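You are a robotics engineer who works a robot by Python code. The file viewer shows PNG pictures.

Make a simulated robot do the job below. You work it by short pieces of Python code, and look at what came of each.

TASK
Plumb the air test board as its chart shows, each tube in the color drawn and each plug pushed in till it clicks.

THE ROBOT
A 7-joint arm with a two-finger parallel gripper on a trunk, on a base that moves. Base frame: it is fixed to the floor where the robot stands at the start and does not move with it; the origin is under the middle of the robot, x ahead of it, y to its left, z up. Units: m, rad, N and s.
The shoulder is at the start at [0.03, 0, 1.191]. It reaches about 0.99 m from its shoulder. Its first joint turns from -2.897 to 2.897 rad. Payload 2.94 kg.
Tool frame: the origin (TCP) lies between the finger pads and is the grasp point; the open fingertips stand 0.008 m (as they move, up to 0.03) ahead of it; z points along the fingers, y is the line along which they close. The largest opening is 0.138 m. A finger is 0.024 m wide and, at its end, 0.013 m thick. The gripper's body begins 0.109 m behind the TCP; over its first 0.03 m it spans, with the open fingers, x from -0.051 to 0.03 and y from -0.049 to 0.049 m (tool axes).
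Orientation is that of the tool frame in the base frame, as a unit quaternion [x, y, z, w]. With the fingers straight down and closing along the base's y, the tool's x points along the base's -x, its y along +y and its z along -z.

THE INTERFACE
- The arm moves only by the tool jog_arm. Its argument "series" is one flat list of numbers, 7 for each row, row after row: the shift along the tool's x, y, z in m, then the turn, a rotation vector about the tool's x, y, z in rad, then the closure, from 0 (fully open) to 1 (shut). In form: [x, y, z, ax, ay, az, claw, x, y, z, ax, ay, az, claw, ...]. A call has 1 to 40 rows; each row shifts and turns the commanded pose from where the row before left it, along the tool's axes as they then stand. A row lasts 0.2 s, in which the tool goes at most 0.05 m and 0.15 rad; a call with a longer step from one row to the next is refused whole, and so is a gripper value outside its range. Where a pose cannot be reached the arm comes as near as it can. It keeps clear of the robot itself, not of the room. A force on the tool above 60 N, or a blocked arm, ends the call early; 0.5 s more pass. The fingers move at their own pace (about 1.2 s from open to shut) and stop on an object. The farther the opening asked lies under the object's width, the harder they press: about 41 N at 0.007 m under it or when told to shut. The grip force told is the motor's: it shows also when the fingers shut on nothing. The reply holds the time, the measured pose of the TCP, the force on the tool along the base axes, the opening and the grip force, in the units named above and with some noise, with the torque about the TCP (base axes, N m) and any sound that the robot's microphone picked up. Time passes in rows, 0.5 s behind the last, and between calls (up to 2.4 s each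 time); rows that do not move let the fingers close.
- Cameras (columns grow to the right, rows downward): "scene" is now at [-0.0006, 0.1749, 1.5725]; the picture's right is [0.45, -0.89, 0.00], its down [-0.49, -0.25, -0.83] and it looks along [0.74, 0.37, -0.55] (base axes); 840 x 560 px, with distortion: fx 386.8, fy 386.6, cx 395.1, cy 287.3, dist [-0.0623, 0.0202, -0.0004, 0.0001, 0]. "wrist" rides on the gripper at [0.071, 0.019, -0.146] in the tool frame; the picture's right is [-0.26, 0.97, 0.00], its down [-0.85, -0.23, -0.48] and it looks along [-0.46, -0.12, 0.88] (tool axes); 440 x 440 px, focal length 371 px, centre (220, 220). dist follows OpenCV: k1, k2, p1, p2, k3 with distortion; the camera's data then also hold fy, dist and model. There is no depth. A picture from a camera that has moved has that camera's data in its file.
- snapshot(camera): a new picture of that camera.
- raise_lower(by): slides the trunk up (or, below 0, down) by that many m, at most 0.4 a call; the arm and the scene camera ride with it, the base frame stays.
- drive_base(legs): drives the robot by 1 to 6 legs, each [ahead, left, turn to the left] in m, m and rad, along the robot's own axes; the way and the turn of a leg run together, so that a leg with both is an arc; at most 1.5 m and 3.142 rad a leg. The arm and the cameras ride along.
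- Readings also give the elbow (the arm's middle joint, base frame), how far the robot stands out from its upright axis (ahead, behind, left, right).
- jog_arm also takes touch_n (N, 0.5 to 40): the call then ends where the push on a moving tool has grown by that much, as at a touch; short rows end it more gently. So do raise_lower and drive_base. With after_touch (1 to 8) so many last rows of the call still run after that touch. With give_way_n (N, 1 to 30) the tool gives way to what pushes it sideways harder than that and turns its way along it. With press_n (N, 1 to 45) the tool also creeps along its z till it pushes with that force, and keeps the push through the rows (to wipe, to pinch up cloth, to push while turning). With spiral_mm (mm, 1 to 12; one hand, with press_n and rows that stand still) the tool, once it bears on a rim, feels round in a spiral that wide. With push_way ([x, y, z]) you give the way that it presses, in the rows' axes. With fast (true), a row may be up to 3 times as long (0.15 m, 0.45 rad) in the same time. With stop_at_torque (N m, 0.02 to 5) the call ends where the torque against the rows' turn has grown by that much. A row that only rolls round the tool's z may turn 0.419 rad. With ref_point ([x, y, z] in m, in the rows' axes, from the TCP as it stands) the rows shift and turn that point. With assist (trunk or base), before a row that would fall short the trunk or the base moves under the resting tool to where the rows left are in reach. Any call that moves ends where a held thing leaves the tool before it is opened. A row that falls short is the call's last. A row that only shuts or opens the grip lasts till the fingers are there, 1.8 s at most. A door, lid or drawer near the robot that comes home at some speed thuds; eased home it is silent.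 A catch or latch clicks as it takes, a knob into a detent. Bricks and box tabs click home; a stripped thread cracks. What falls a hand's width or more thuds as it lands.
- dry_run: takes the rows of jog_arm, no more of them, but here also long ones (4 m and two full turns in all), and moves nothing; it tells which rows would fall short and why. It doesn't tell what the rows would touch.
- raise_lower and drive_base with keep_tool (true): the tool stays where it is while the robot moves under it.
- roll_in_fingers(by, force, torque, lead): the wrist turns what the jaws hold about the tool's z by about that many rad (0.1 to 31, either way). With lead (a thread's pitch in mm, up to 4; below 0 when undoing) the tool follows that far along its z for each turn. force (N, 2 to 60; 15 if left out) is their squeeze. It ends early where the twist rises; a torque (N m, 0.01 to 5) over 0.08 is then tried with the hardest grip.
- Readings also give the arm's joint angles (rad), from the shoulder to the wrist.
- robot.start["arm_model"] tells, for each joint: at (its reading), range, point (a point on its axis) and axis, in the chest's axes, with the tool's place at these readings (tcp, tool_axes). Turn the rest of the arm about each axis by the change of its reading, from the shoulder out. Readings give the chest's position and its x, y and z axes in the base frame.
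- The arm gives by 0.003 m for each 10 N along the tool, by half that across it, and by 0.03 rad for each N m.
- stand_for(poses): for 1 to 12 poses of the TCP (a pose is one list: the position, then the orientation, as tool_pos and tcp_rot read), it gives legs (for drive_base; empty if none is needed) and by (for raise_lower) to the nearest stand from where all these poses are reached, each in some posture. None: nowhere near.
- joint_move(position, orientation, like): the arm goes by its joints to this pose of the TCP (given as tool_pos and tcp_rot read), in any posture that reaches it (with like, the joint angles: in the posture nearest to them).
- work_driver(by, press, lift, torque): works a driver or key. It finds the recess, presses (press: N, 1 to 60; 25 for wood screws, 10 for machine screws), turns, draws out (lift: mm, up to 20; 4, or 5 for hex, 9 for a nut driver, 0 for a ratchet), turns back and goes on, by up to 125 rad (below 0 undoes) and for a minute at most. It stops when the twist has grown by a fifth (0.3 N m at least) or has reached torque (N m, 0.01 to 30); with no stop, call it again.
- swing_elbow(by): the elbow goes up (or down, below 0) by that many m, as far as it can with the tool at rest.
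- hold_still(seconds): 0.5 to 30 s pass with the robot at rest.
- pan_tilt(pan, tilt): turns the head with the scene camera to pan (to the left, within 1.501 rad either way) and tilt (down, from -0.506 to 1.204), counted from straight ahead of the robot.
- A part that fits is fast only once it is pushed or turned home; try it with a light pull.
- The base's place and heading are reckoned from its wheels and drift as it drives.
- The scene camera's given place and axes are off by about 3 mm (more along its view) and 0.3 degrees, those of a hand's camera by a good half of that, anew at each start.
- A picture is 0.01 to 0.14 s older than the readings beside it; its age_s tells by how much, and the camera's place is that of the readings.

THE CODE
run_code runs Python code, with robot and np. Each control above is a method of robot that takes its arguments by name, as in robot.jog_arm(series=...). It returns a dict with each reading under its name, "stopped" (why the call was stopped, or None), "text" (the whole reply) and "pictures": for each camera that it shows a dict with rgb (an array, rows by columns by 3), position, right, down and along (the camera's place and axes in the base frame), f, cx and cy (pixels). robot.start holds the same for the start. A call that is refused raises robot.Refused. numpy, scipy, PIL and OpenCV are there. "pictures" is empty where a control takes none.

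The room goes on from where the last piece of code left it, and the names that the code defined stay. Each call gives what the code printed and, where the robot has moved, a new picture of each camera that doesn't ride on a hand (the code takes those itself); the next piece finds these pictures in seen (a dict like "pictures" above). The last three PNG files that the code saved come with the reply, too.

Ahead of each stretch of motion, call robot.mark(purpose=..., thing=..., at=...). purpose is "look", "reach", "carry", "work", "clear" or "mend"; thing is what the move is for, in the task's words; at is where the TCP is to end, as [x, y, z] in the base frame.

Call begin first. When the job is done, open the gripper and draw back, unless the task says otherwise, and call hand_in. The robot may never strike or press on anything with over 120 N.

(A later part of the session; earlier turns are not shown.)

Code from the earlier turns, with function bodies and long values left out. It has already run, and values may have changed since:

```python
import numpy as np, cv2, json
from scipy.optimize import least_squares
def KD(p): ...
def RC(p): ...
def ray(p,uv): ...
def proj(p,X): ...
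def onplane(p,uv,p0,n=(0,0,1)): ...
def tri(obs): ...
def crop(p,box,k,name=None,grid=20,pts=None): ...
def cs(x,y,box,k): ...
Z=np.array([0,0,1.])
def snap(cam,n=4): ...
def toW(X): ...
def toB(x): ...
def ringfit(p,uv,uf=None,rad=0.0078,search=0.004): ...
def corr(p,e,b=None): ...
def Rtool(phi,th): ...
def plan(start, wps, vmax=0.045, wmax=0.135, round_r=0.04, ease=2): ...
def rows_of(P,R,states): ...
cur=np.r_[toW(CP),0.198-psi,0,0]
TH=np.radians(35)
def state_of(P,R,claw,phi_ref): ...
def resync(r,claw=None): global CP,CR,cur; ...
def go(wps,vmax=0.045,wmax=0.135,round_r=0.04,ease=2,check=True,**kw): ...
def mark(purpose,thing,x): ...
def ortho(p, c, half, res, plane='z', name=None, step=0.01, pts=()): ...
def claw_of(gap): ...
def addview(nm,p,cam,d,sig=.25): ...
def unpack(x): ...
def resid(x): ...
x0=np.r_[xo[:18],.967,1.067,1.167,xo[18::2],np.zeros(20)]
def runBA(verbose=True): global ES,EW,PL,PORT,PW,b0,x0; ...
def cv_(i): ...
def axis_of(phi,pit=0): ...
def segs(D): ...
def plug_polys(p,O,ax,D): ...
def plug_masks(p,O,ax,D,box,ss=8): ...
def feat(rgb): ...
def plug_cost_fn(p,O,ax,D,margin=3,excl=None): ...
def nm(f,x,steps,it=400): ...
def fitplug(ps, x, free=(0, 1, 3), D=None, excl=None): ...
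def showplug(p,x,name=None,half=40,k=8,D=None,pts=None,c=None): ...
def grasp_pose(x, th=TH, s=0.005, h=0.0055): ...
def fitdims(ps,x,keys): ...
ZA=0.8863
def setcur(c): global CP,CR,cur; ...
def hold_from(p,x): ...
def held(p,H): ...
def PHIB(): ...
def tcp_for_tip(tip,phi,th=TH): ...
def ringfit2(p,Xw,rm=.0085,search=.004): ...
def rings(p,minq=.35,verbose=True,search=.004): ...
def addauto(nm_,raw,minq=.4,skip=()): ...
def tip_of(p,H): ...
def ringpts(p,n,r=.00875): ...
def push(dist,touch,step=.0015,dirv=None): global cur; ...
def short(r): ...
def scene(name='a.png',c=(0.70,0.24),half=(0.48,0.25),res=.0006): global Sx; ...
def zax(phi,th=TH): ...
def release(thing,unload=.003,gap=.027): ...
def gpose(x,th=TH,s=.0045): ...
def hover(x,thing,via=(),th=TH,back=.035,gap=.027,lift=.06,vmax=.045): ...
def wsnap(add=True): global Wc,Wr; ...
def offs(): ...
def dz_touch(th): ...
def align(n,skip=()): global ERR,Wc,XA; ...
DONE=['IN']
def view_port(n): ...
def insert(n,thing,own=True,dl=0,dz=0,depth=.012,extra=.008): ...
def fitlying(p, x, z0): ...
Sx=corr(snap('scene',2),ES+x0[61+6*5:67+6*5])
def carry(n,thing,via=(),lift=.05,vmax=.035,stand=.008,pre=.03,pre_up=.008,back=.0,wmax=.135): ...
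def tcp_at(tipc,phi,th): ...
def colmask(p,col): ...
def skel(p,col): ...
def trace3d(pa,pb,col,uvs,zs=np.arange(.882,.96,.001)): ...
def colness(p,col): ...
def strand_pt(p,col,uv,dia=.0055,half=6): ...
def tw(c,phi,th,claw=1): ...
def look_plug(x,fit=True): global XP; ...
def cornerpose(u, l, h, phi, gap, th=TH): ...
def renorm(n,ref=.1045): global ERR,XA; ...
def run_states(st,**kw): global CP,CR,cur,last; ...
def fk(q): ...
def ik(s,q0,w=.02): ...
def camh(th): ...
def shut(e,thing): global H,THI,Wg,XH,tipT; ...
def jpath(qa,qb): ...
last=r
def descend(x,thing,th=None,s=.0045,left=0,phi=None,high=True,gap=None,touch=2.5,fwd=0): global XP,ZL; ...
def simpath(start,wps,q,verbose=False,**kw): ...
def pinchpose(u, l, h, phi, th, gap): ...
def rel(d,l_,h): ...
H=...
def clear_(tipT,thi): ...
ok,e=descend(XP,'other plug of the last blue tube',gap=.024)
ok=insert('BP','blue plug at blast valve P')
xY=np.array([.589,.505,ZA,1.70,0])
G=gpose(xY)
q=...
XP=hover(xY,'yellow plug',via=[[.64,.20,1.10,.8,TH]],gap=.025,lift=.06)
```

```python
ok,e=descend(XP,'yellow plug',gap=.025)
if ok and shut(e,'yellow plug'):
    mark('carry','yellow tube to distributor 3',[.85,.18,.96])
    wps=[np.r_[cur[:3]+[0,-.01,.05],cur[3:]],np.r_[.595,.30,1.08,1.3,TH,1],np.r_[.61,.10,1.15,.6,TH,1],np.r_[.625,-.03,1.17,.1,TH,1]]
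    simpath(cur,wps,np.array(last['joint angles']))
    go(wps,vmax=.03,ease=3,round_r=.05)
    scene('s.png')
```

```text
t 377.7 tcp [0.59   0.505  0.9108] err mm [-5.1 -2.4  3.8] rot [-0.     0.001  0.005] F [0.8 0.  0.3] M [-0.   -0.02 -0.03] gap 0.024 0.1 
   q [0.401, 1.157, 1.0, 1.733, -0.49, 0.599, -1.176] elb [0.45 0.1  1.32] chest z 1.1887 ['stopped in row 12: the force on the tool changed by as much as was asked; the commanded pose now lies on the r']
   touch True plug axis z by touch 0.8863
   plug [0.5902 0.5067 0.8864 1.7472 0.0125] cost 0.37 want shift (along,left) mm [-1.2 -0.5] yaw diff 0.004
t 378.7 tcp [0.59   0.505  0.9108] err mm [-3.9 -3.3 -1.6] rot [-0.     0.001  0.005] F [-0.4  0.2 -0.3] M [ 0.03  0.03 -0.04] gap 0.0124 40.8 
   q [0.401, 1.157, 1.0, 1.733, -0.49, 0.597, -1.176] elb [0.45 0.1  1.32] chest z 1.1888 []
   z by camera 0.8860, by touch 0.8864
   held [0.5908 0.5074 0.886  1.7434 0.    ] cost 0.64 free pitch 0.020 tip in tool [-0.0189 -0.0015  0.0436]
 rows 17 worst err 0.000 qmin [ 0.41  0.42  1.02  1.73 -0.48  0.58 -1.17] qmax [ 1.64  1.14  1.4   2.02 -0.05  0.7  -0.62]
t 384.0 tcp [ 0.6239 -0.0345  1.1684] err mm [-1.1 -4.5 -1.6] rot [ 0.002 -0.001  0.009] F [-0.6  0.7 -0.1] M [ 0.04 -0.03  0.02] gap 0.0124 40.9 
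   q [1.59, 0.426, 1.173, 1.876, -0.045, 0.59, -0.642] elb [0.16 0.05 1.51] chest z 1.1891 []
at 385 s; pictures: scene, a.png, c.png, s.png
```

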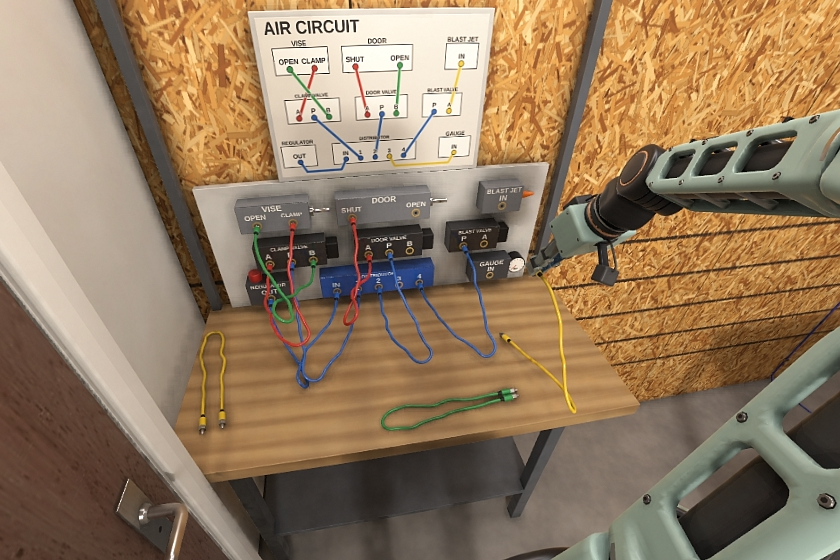

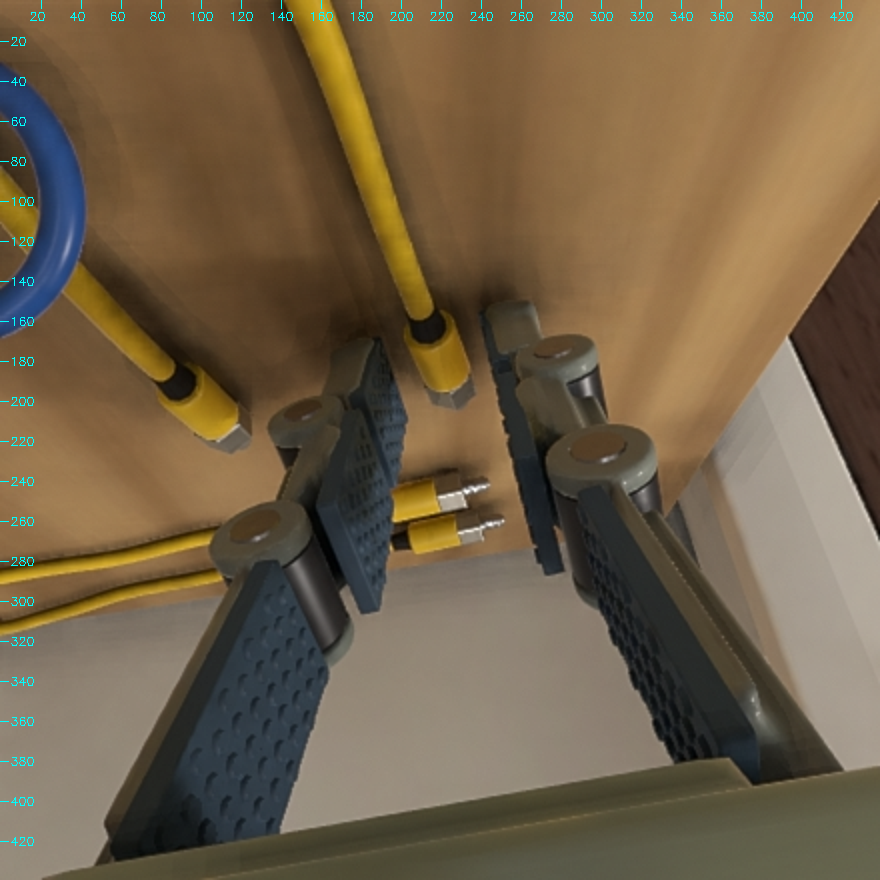

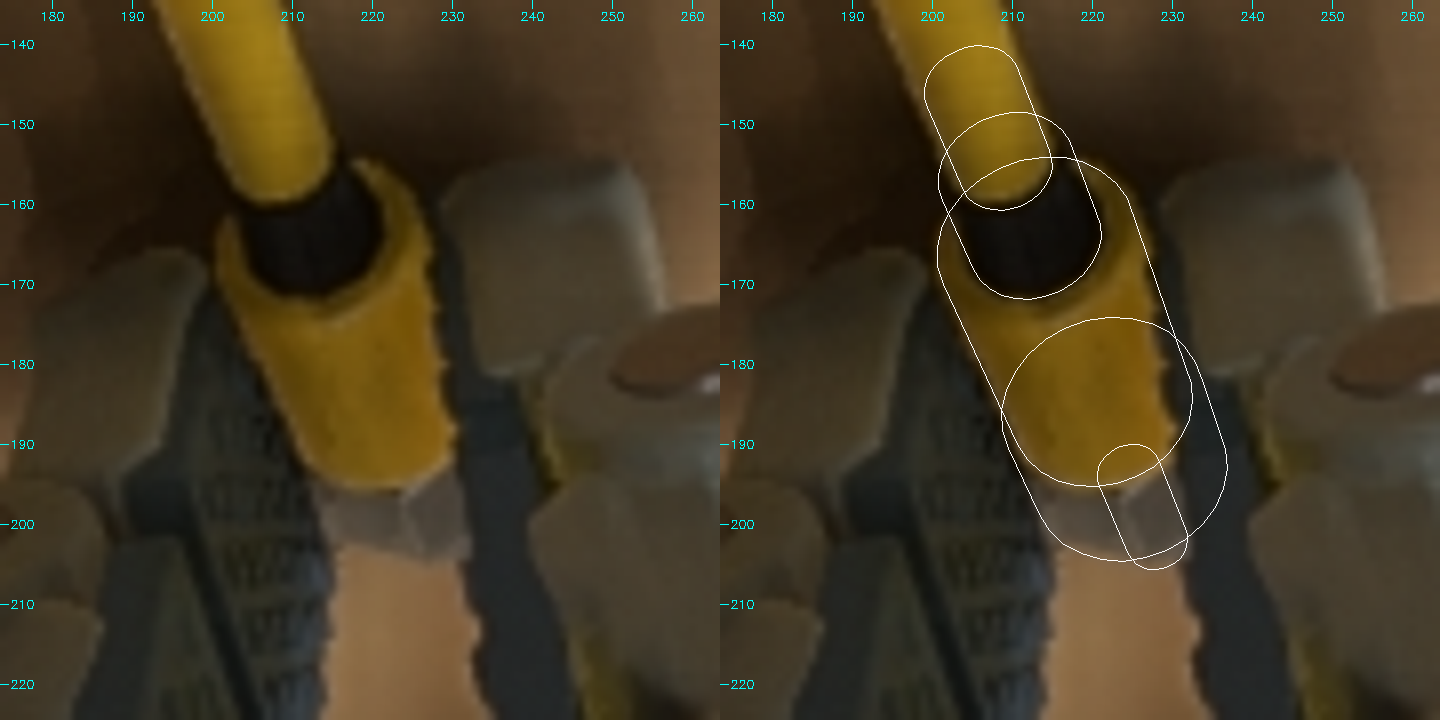

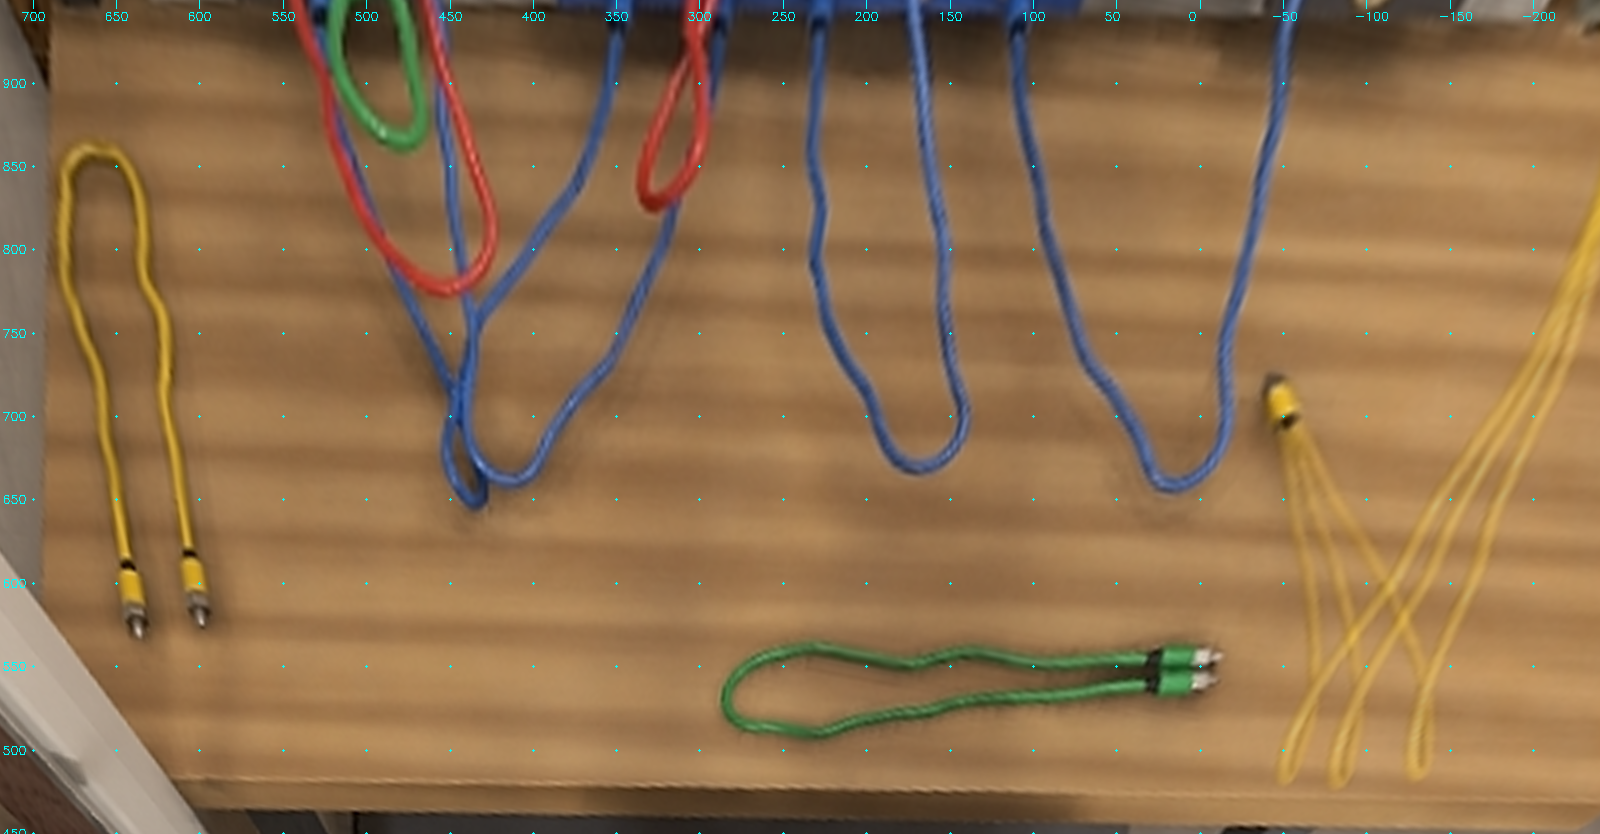

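```python
wps=[np.r_[.595,-.035,1.17,-.8,TH,1],np.r_[.60,.03,1.14,-1.7,TH,1]]
q=simpath(cur,wps,np.array(last['joint angles']));print(q.round(2),fk(q)[2][3:].round(3))
go(wps,vmax=.02,wmax=.085,ease=4,round_r=.05)
Sx=corr(robot.snapshot(camera='scene')['pictures']['scene'],ES+x0[61+6*5:67+6*5]);ortho(Sx,[.70,.24,ZA],(.48,.25),.0006,name='s.png',step=.05)
p=corr(robot.snapshot(camera='wrist')['pictures']['wrist'],EW);crop(p,(0,0,440,440),2,'a.png')
```

```text
rows 16 worst err 0.000 qmin [ 0.51  0.11  0.61  1.69 -0.93  0.42 -0.59] qmax [ 1.58  0.47  1.16  2.04 -0.02  1.33  2.1 ]
[ 0.51  0.47  0.61  1.69 -0.89  1.33  2.1 ] [[0.3   0.138 1.5  ]
 [0.414 0.148 1.476]
 [0.62  0.185 1.363]
 [0.615 0.145 1.305]]
t 392.9 tcp [0.5979 0.0259 1.1388] err mm [-2.1 -4.1 -1.2] rot [-0.002  0.001 -0.   ] F [-0.1  0.  -0.6] M [-0.05 -0.01  0.01] gap 0.0124 41.0 
   q [0.497, 0.454, 0.583, 1.698, -0.883, 1.321, 2.087] elb [0.3  0.14 1.5 ] chest z 1.1886 []
at 393 s; pictures: scene, s.png, a.png
```

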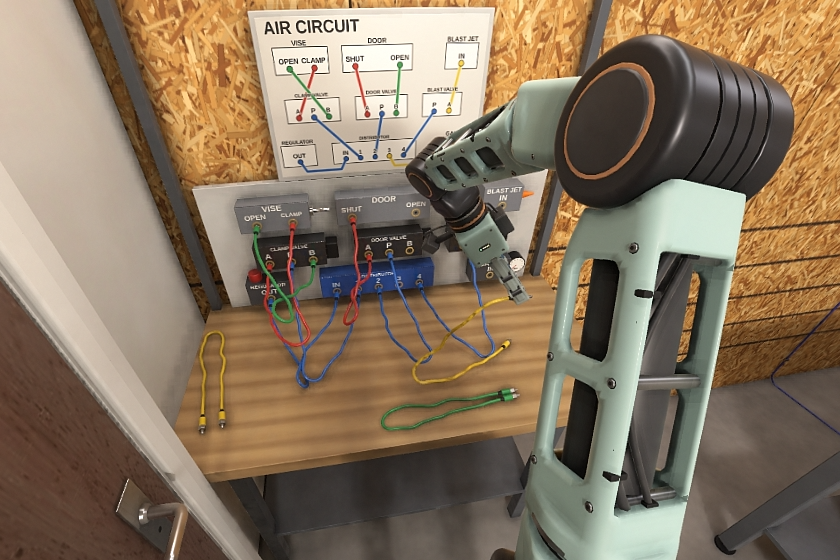

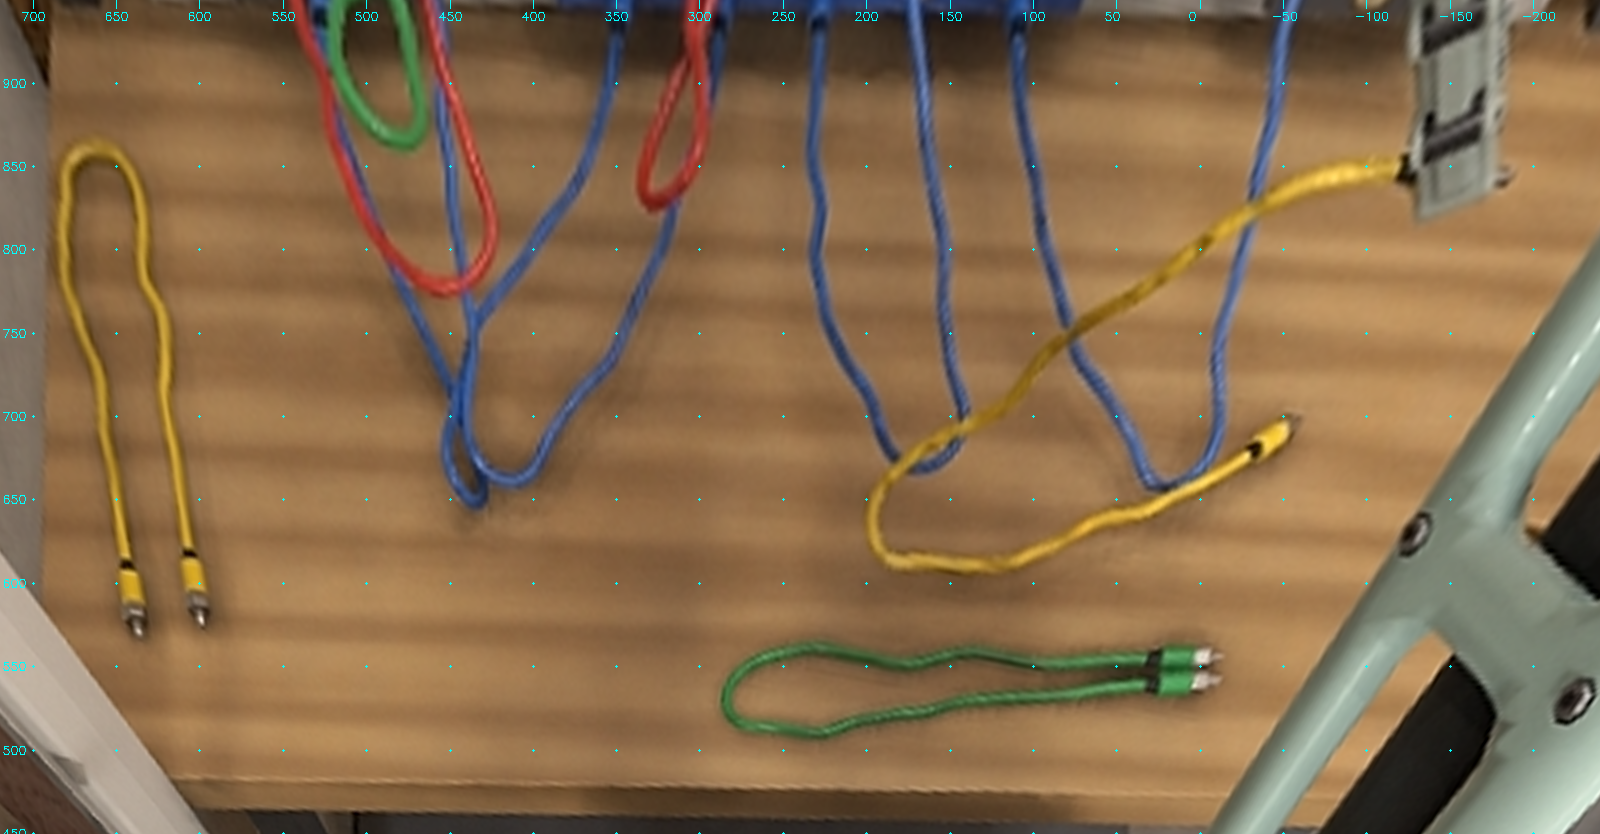

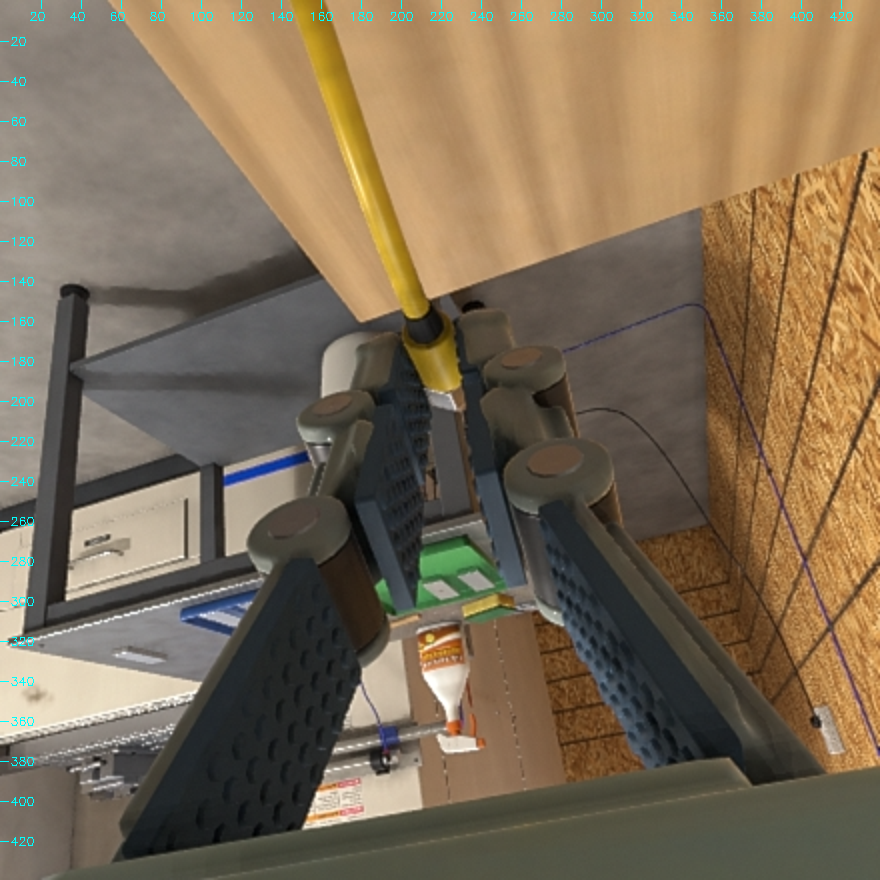

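```python
carry('D3','yellow tube to distributor 3',via=[[.625,-.055,1.01,-1.55],[.71,.07,1.035,-.6],[.785,.125,.985,-.1]],lift=0,vmax=.025,wmax=.11,pre=.025)
scene('s.png')
```

```text
t 398.6 tcp [0.8544 0.1812 0.96  ] err mm [-2.9 -2.8 -0.5] rot [-0.004  0.001  0.003] F [-0.7 -0.8 -0.3] M [ 0.03  0.01 -0.01] gap 0.0124 41.2 
   q [0.504, 1.007, 0.747, 1.475, -1.353, 0.482, 0.913] elb [0.42 0.08 1.36] chest z 1.1889 []
   own ring d(l,z) [ 0.7 -0.4] q 0.29 r 8.76
   port-tip (ahead,left,up) mm [ 7.8 -0.9  1.5] yaw,pitch [-0.001 -0.003] | refit in hand d [ 0.  -0.1 -0.7] 0.04 cost 0.68
at 399 s; pictures: scene, b.png, a.png, s.png
```

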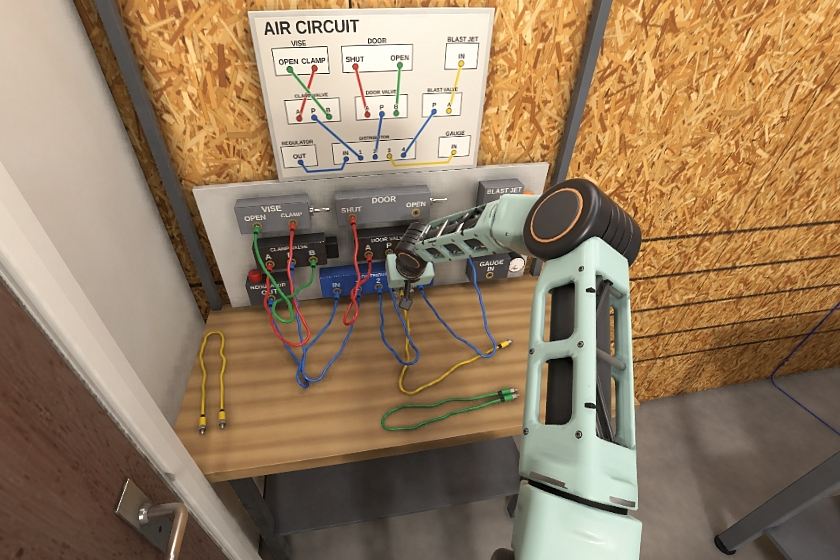

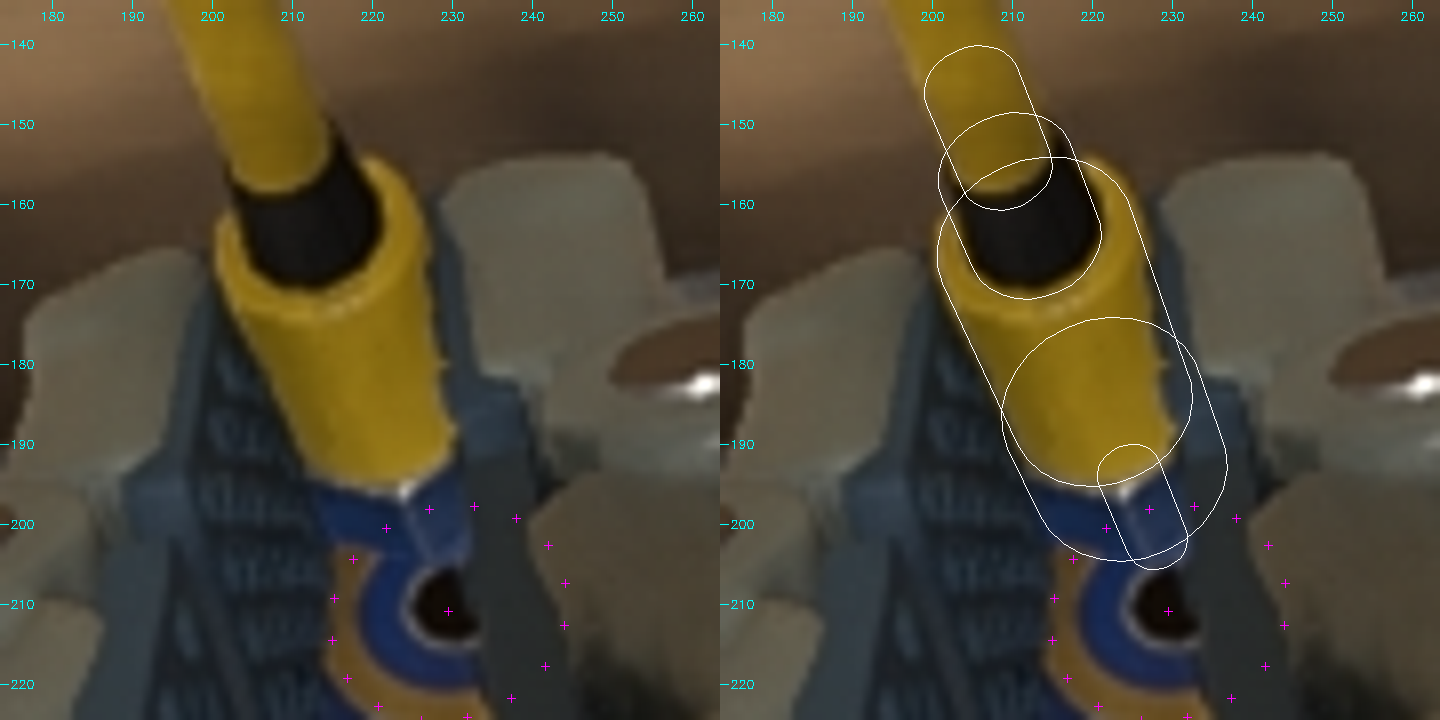

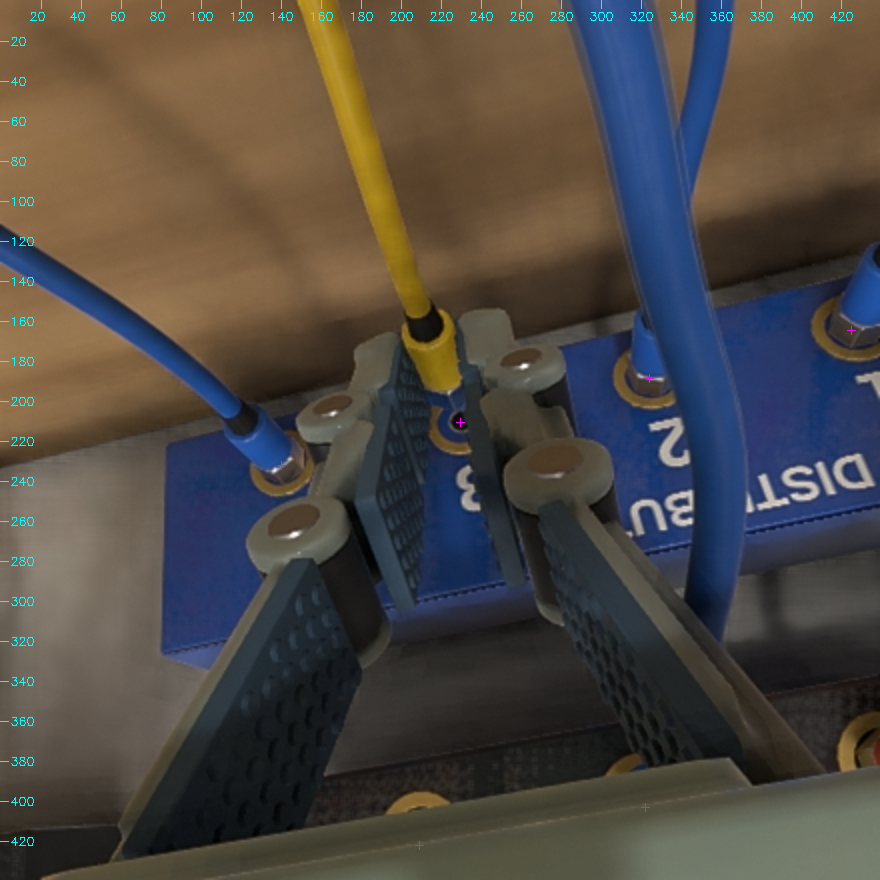

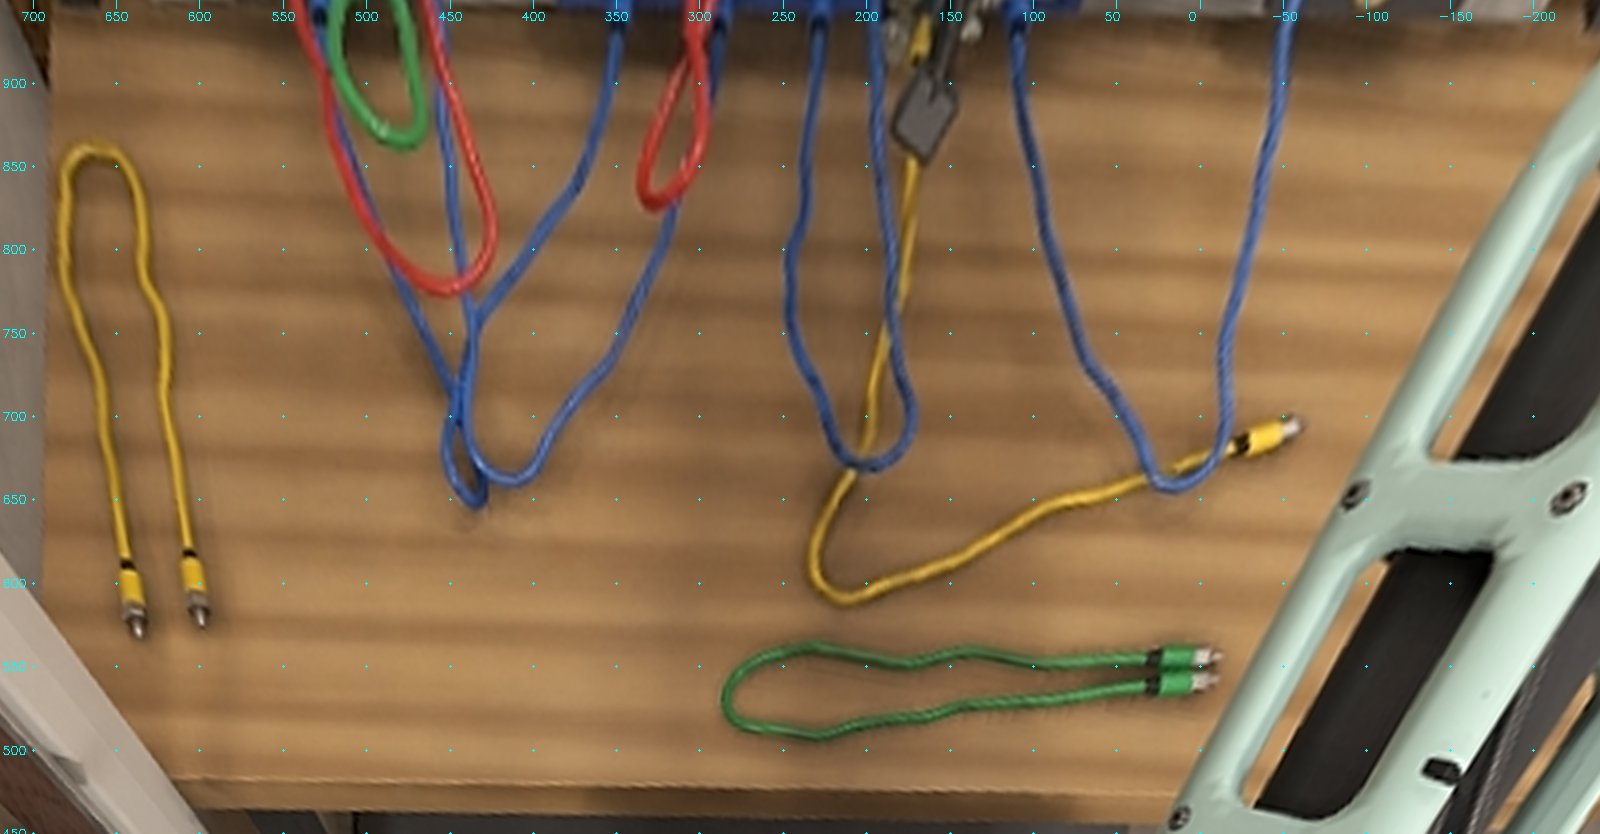

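```python
for k in range(3):
    wsnap();o=rings(Wc,.12);o={n:f for n,f in o.items() if n in('D1','D2','D3','D4')}
    pts=np.array([PW[n] for n in o]);ob=np.array([proj(Wc,toB(f[0]))[0] for f in o.values()])
    def f(d):
        p=dict(Wc);p['position']=Wc['position']+toB(d);return (proj(p,toB(pts))-ob).ravel()
    rr=least_squares(f,np.zeros(3));p=dict(Wc);p['position']=Wc['position']+toB(rr.x)
    tip,_=tip_of(p,H);print('cam shift mm',(rr.x*1e3).round(1),'res',np.abs(rr.fun).max().round(2),'port-tip',((PW['D3']-tip)*1e3).round(1))
```

```text
   ring DB d(l,z) mm [ 0.5 -0.8] q 0.12 r 8.76 w 3.39
   ring D3 d(l,z) mm [ 0.7 -0.3] q 0.28 r 8.76 w 3.47
   ring D4 d(l,z) mm [ 0.4 -0.3] q 0.17 r 8.79 w 3.24
cam shift mm [ 0.9 -0.8 -0.2] res 0.02 port-tip [ 6.9 -0.3  1.6]
   ring DB d(l,z) mm [ 0.5 -0.8] q 0.12 r 8.76 w 3.40
   ring D3 d(l,z) mm [ 0.7 -0.3] q 0.32 r 8.76 w 3.49
   ring D4 d(l,z) mm [ 0.3 -0.2] q 0.18 r 8.78 w 3.27
cam shift mm [ 1.4 -0.9 -0.5] res 0.11 port-tip [ 6.5 -0.2  1.9]
   ring DB d(l,z) mm [ 0.6 -0.7] q 0.17 r 8.76 w 3.51
   ring D3 d(l,z) mm [ 0.7 -0.3] q 0.28 r 8.76 w 3.44
   ring D4 d(l,z) mm [ 0.4 -0.3] q 0.21 r 8.79 w 3.24
cam shift mm [ 1.2 -0.8 -0.3] res 0.04 port-tip [ 6.7 -0.2  1.7]
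at 399 s; pictures: none, as the robot has not moved
```

```python
ok=insert('D3','yellow plug at distributor 3');print(ok,DONE)
scene('s.png')
```

```text
correcting (left,up) mm [-0.2  0.4]
t 400.8 tcp [0.869  0.1802 0.958 ] err mm [-2.2 -3.4 -3. ] rot [-0.003  0.005  0.003] F [-3.2 -1.  -1. ] M [0.02 0.02 0.01] gap 0.0124 41.1 
   q [0.494, 1.044, 0.764, 1.405, -1.314, 0.511, 0.843] elb [0.42 0.07 1.35] chest z 1.1889 []
   depth mm 6.8
t 402.9 tcp [0.8777 0.1797 0.9593] err mm [-7.5 -3.6 -1.7] rot [-0.004  0.014  0.   ] F [-14.2  -0.3  -0.1] M [0.09 0.18 0.11] gap 0.0124 41.0 
   q [0.496, 1.084, 0.803, 1.347, -1.3, 0.555, 0.792] elb [0.43 0.07 1.33] chest z 1.189 ['heard: snap']
   depth mm 15.5
t 403.7 tcp [0.8773 0.1795 0.9589] err mm [ 1.2 -4.  -2.1] rot [0.002 0.    0.005] F [ 4.8 -0.5 -1.4] M [ 0.06 -0.02  0.04] gap 0.0124 41.4 
   q [0.501, 1.068, 0.791, 1.375, -1.321, 0.525, 0.824] elb [0.42 0.07 1.34] chest z 1.1889 ['mean force: [4.0, -0.51, -1.45]']
   pull 3.8 N, came back 0.4 mm
True ['IN', 'RO', 'CP', 'D1', 'CA', 'VC', 'CB', 'VO', 'D2', 'DP', 'DA', 'DS', 'D4', 'BP', 'D3']
at 404 s; pictures: scene, b.png, s.png
```

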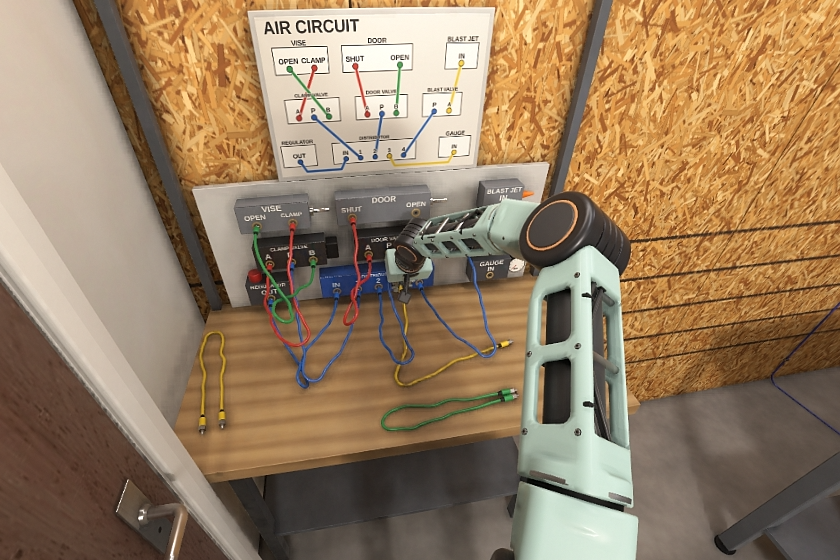

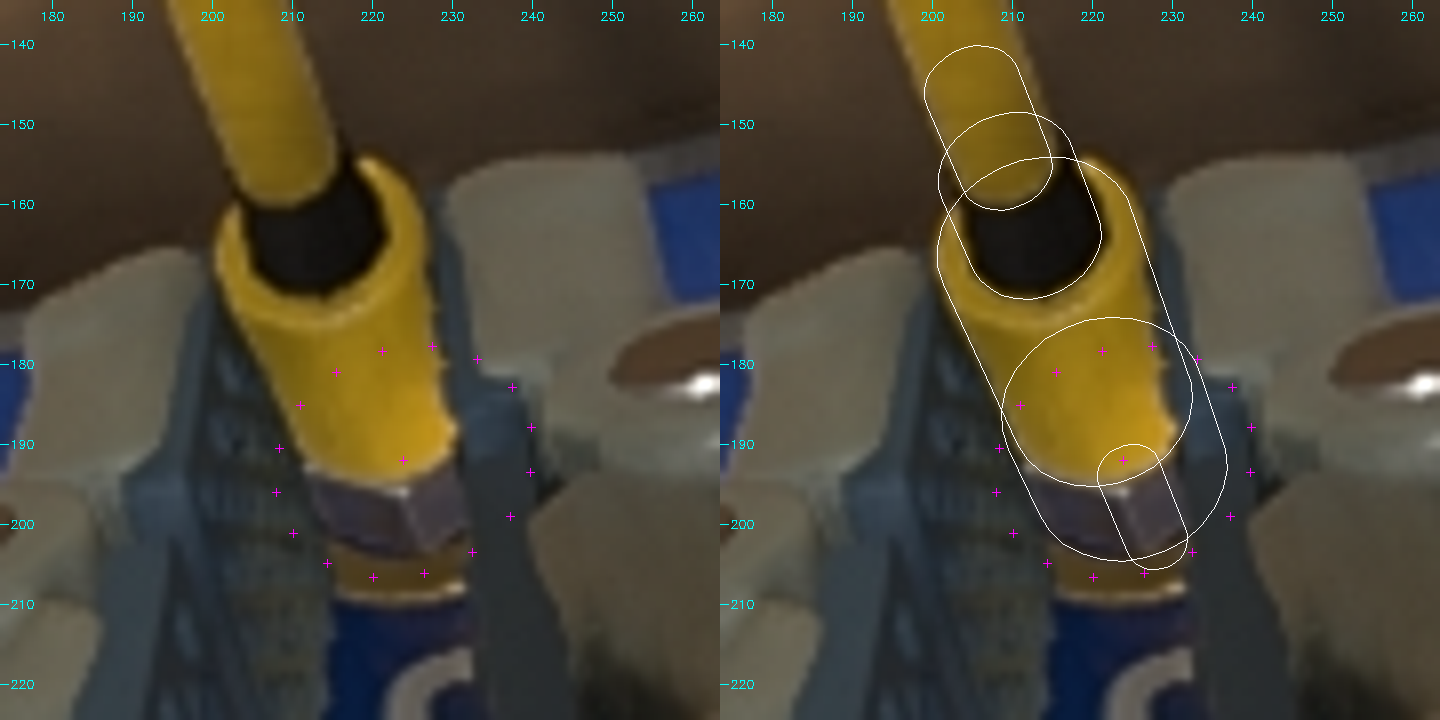

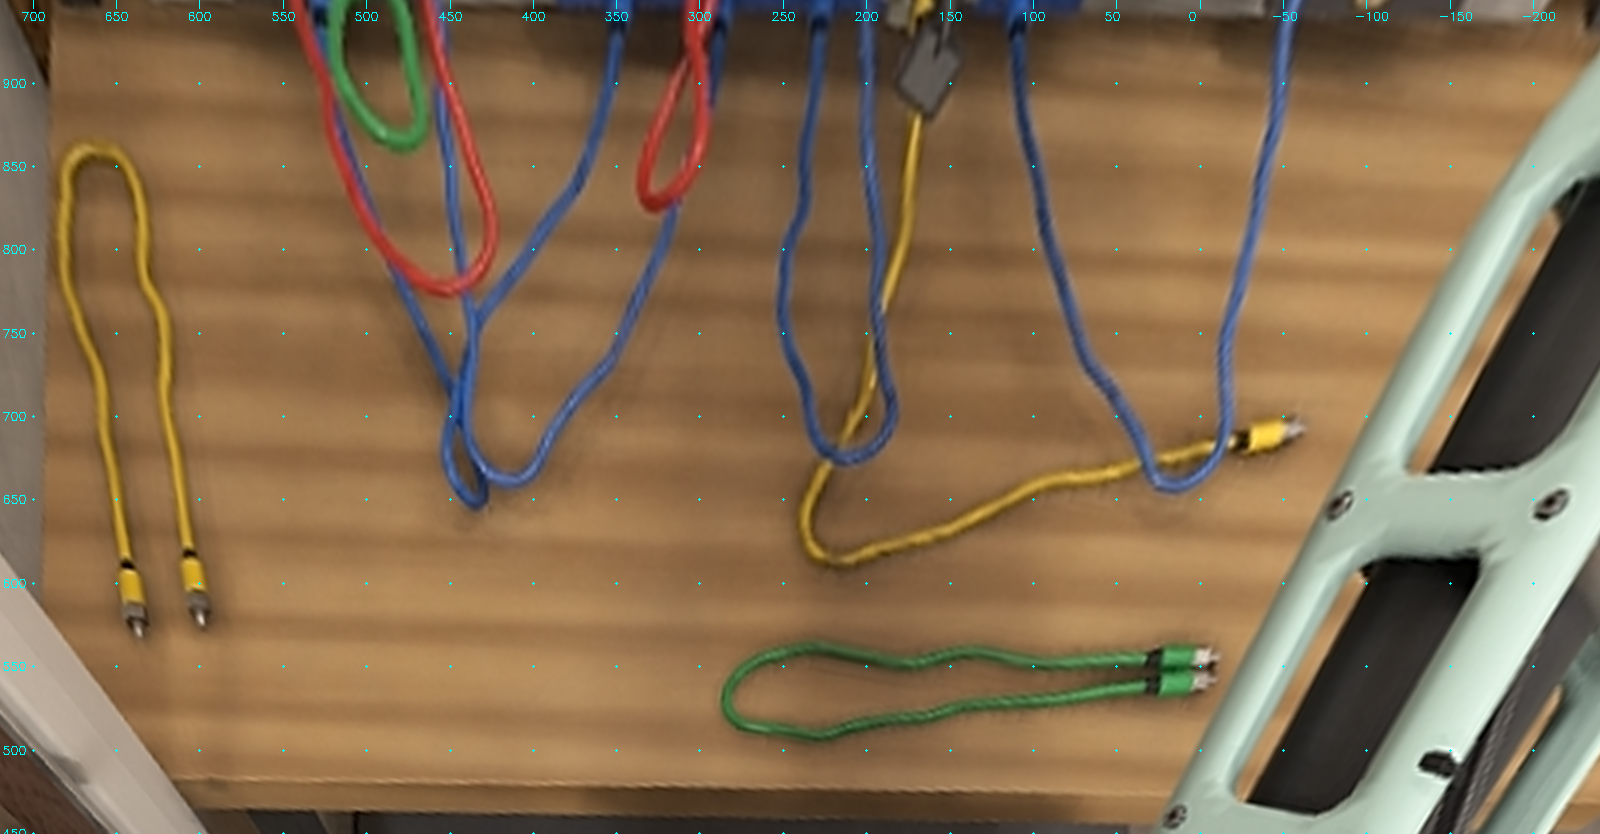

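```python
release('yellow plug at distributor 3',unload=.004,gap=.022)
th=np.radians(30);x=np.array([.688,-.031,ZA,-1.42,0]);G=gpose(x,th);c=claw_of(.024)
a=cur.copy();a[:3]-=zax(a[3],a[4])*.04
wps=[a,np.r_[.79,.125,1.05,-.2,th,c],np.r_[.72,0,1.09,-.9,th,c],np.r_[G+[.004,-.025,.085],x[3],th,c],np.r_[G+[0,.008,.03],x[3],th,c]]
q=simpath(cur,wps,np.array(last['joint angles']));print(q.round(2))
mark('reach','other yellow plug',G);go(wps,vmax=.04)
XP=look_plug(x);scene('s.png')
```

```text
t 404.5 tcp [0.8775 0.1797 0.9593] err mm [-2.7 -3.7 -1.7] rot [ 0.006 -0.     0.006] F [-1.  -0.4 -0.2] M [ 0.11 -0.04  0.06] gap 0.0221 0.0 
   q [0.501, 1.073, 0.794, 1.368, -1.314, 0.527, 0.813] elb [0.42 0.07 1.34] chest z 1.1879 []
 rows 16 worst err 0.000 qmin [ 0.5   0.63  0.47  1.39 -1.31  0.54  0.83] qmax [ 0.71  1.04  0.87  1.66 -1.07  0.97  2.03]
[ 0.5   0.88  0.47  1.58 -1.18  0.94  2.03]
t 408.6 tcp [ 0.6853 -0.0259  0.9393] err mm [-2.7 -3.  -1.9] rot [0.002 0.002 0.002] F [-0.2  1.1 -0.3] M [-0.02 -0.03 -0.02] gap 0.0235 0.0 
   q [0.506, 0.878, 0.473, 1.58, -1.171, 0.934, 2.018] elb [0.39 0.08 1.4 ] chest z 1.1883 []
plug [ 0.6998 -0.0367  0.8863 -1.7137  0.5206] cost 0.53 moved mm [11.8 -5.7]
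at 409 s; pictures: scene, b.png, a.png, s.png
```

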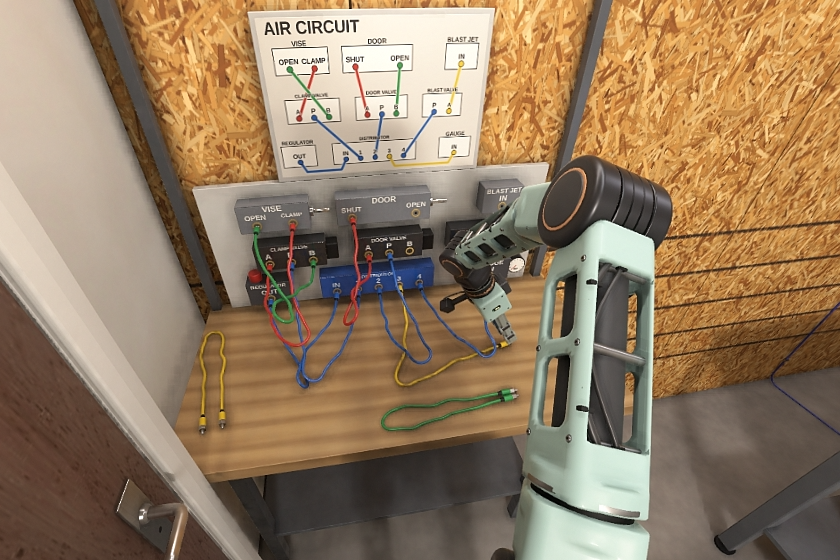

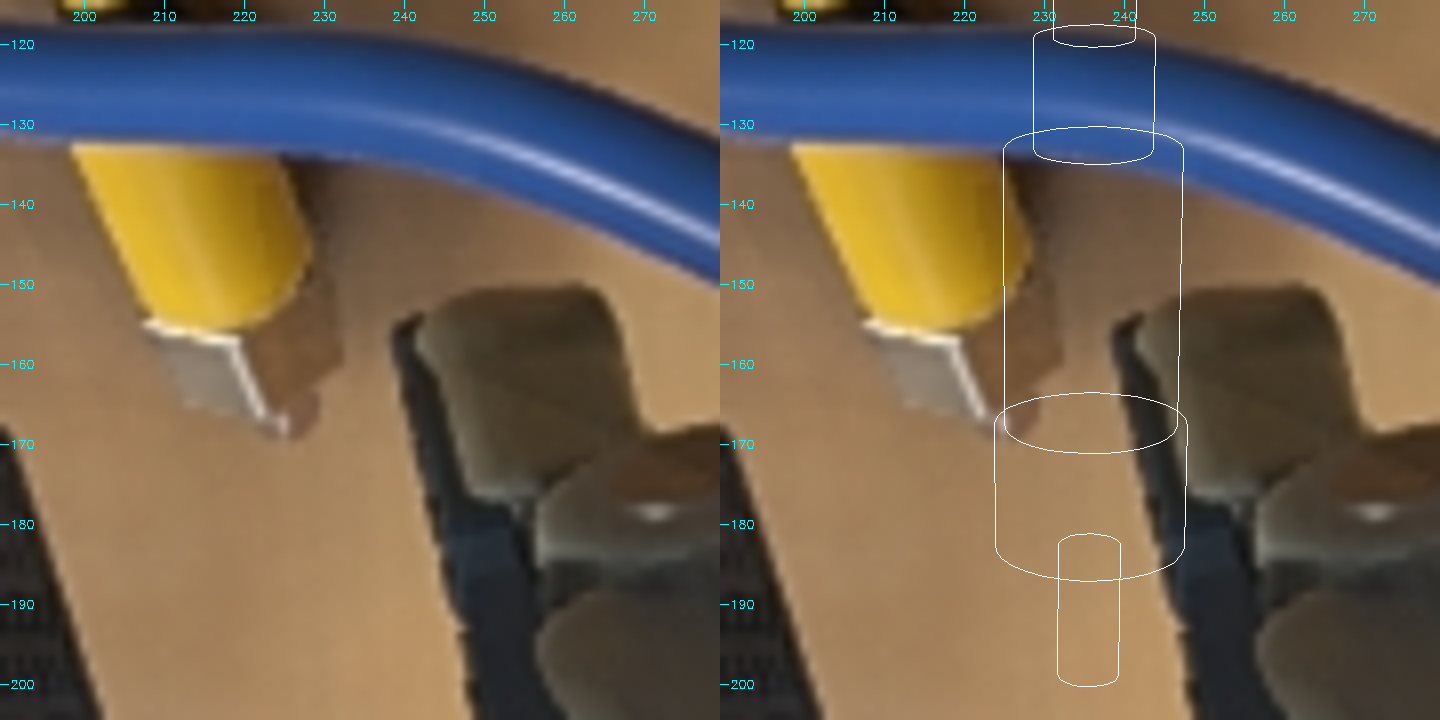

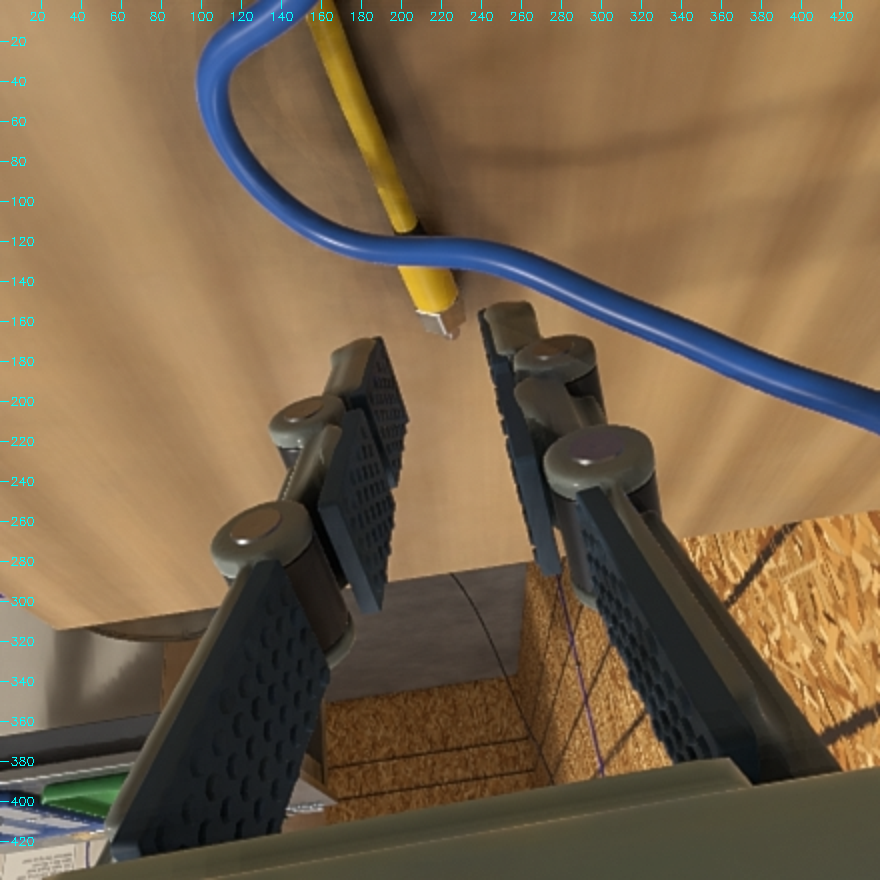

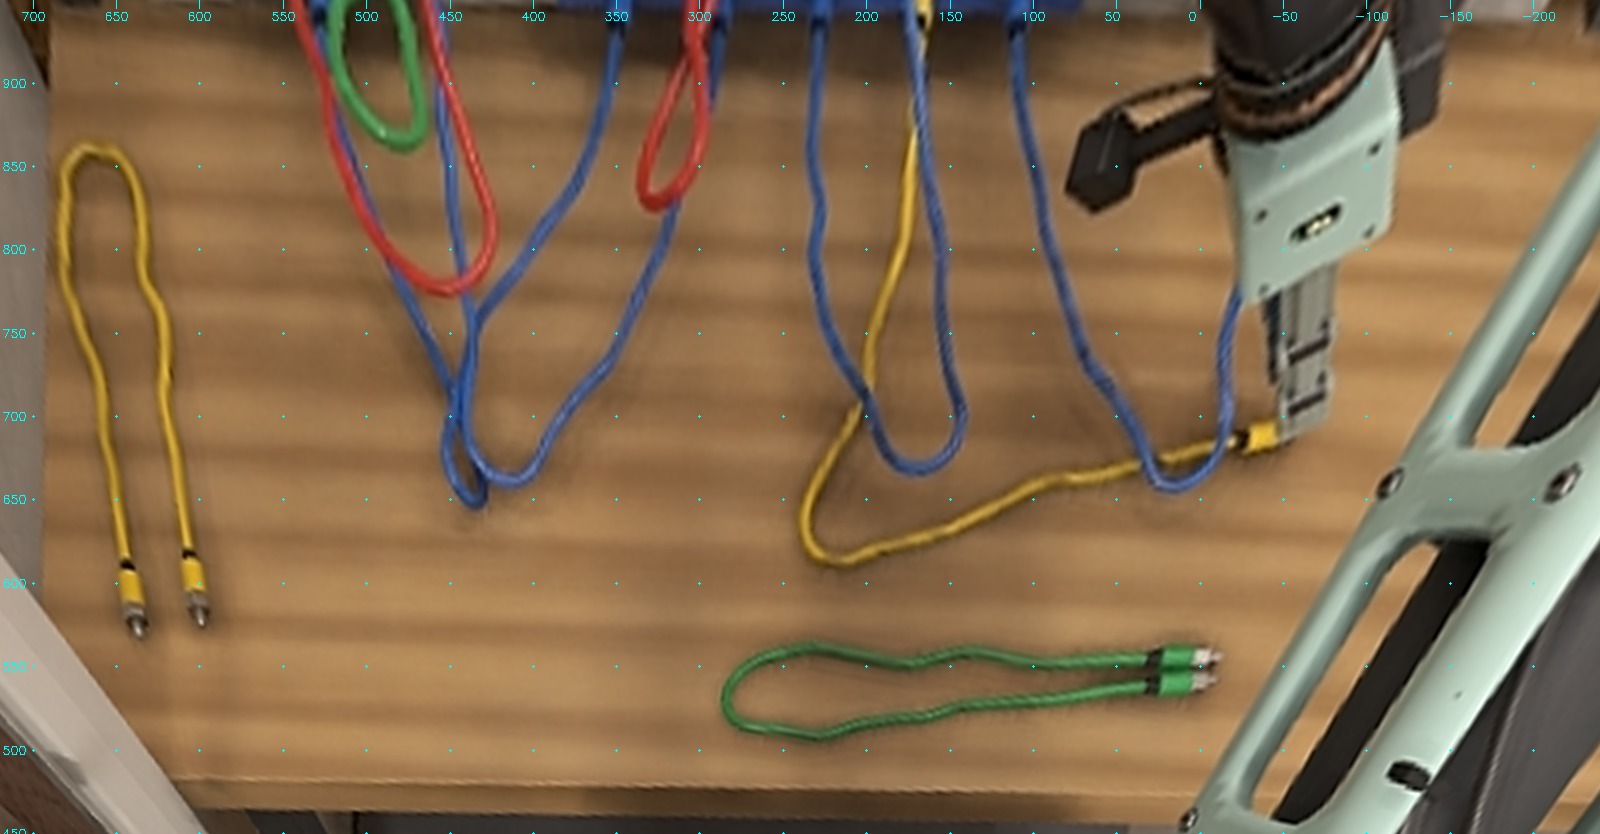

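```python
ortho(Wc,[.688,-.03,ZA],(.045,.03),.00006,name='c.png')
showplug(Wc,np.array([.688,-.031,ZA,-1.42,0]),'b.png',half=45)
```

```text
at 409 s; pictures: c.png, b.png
```

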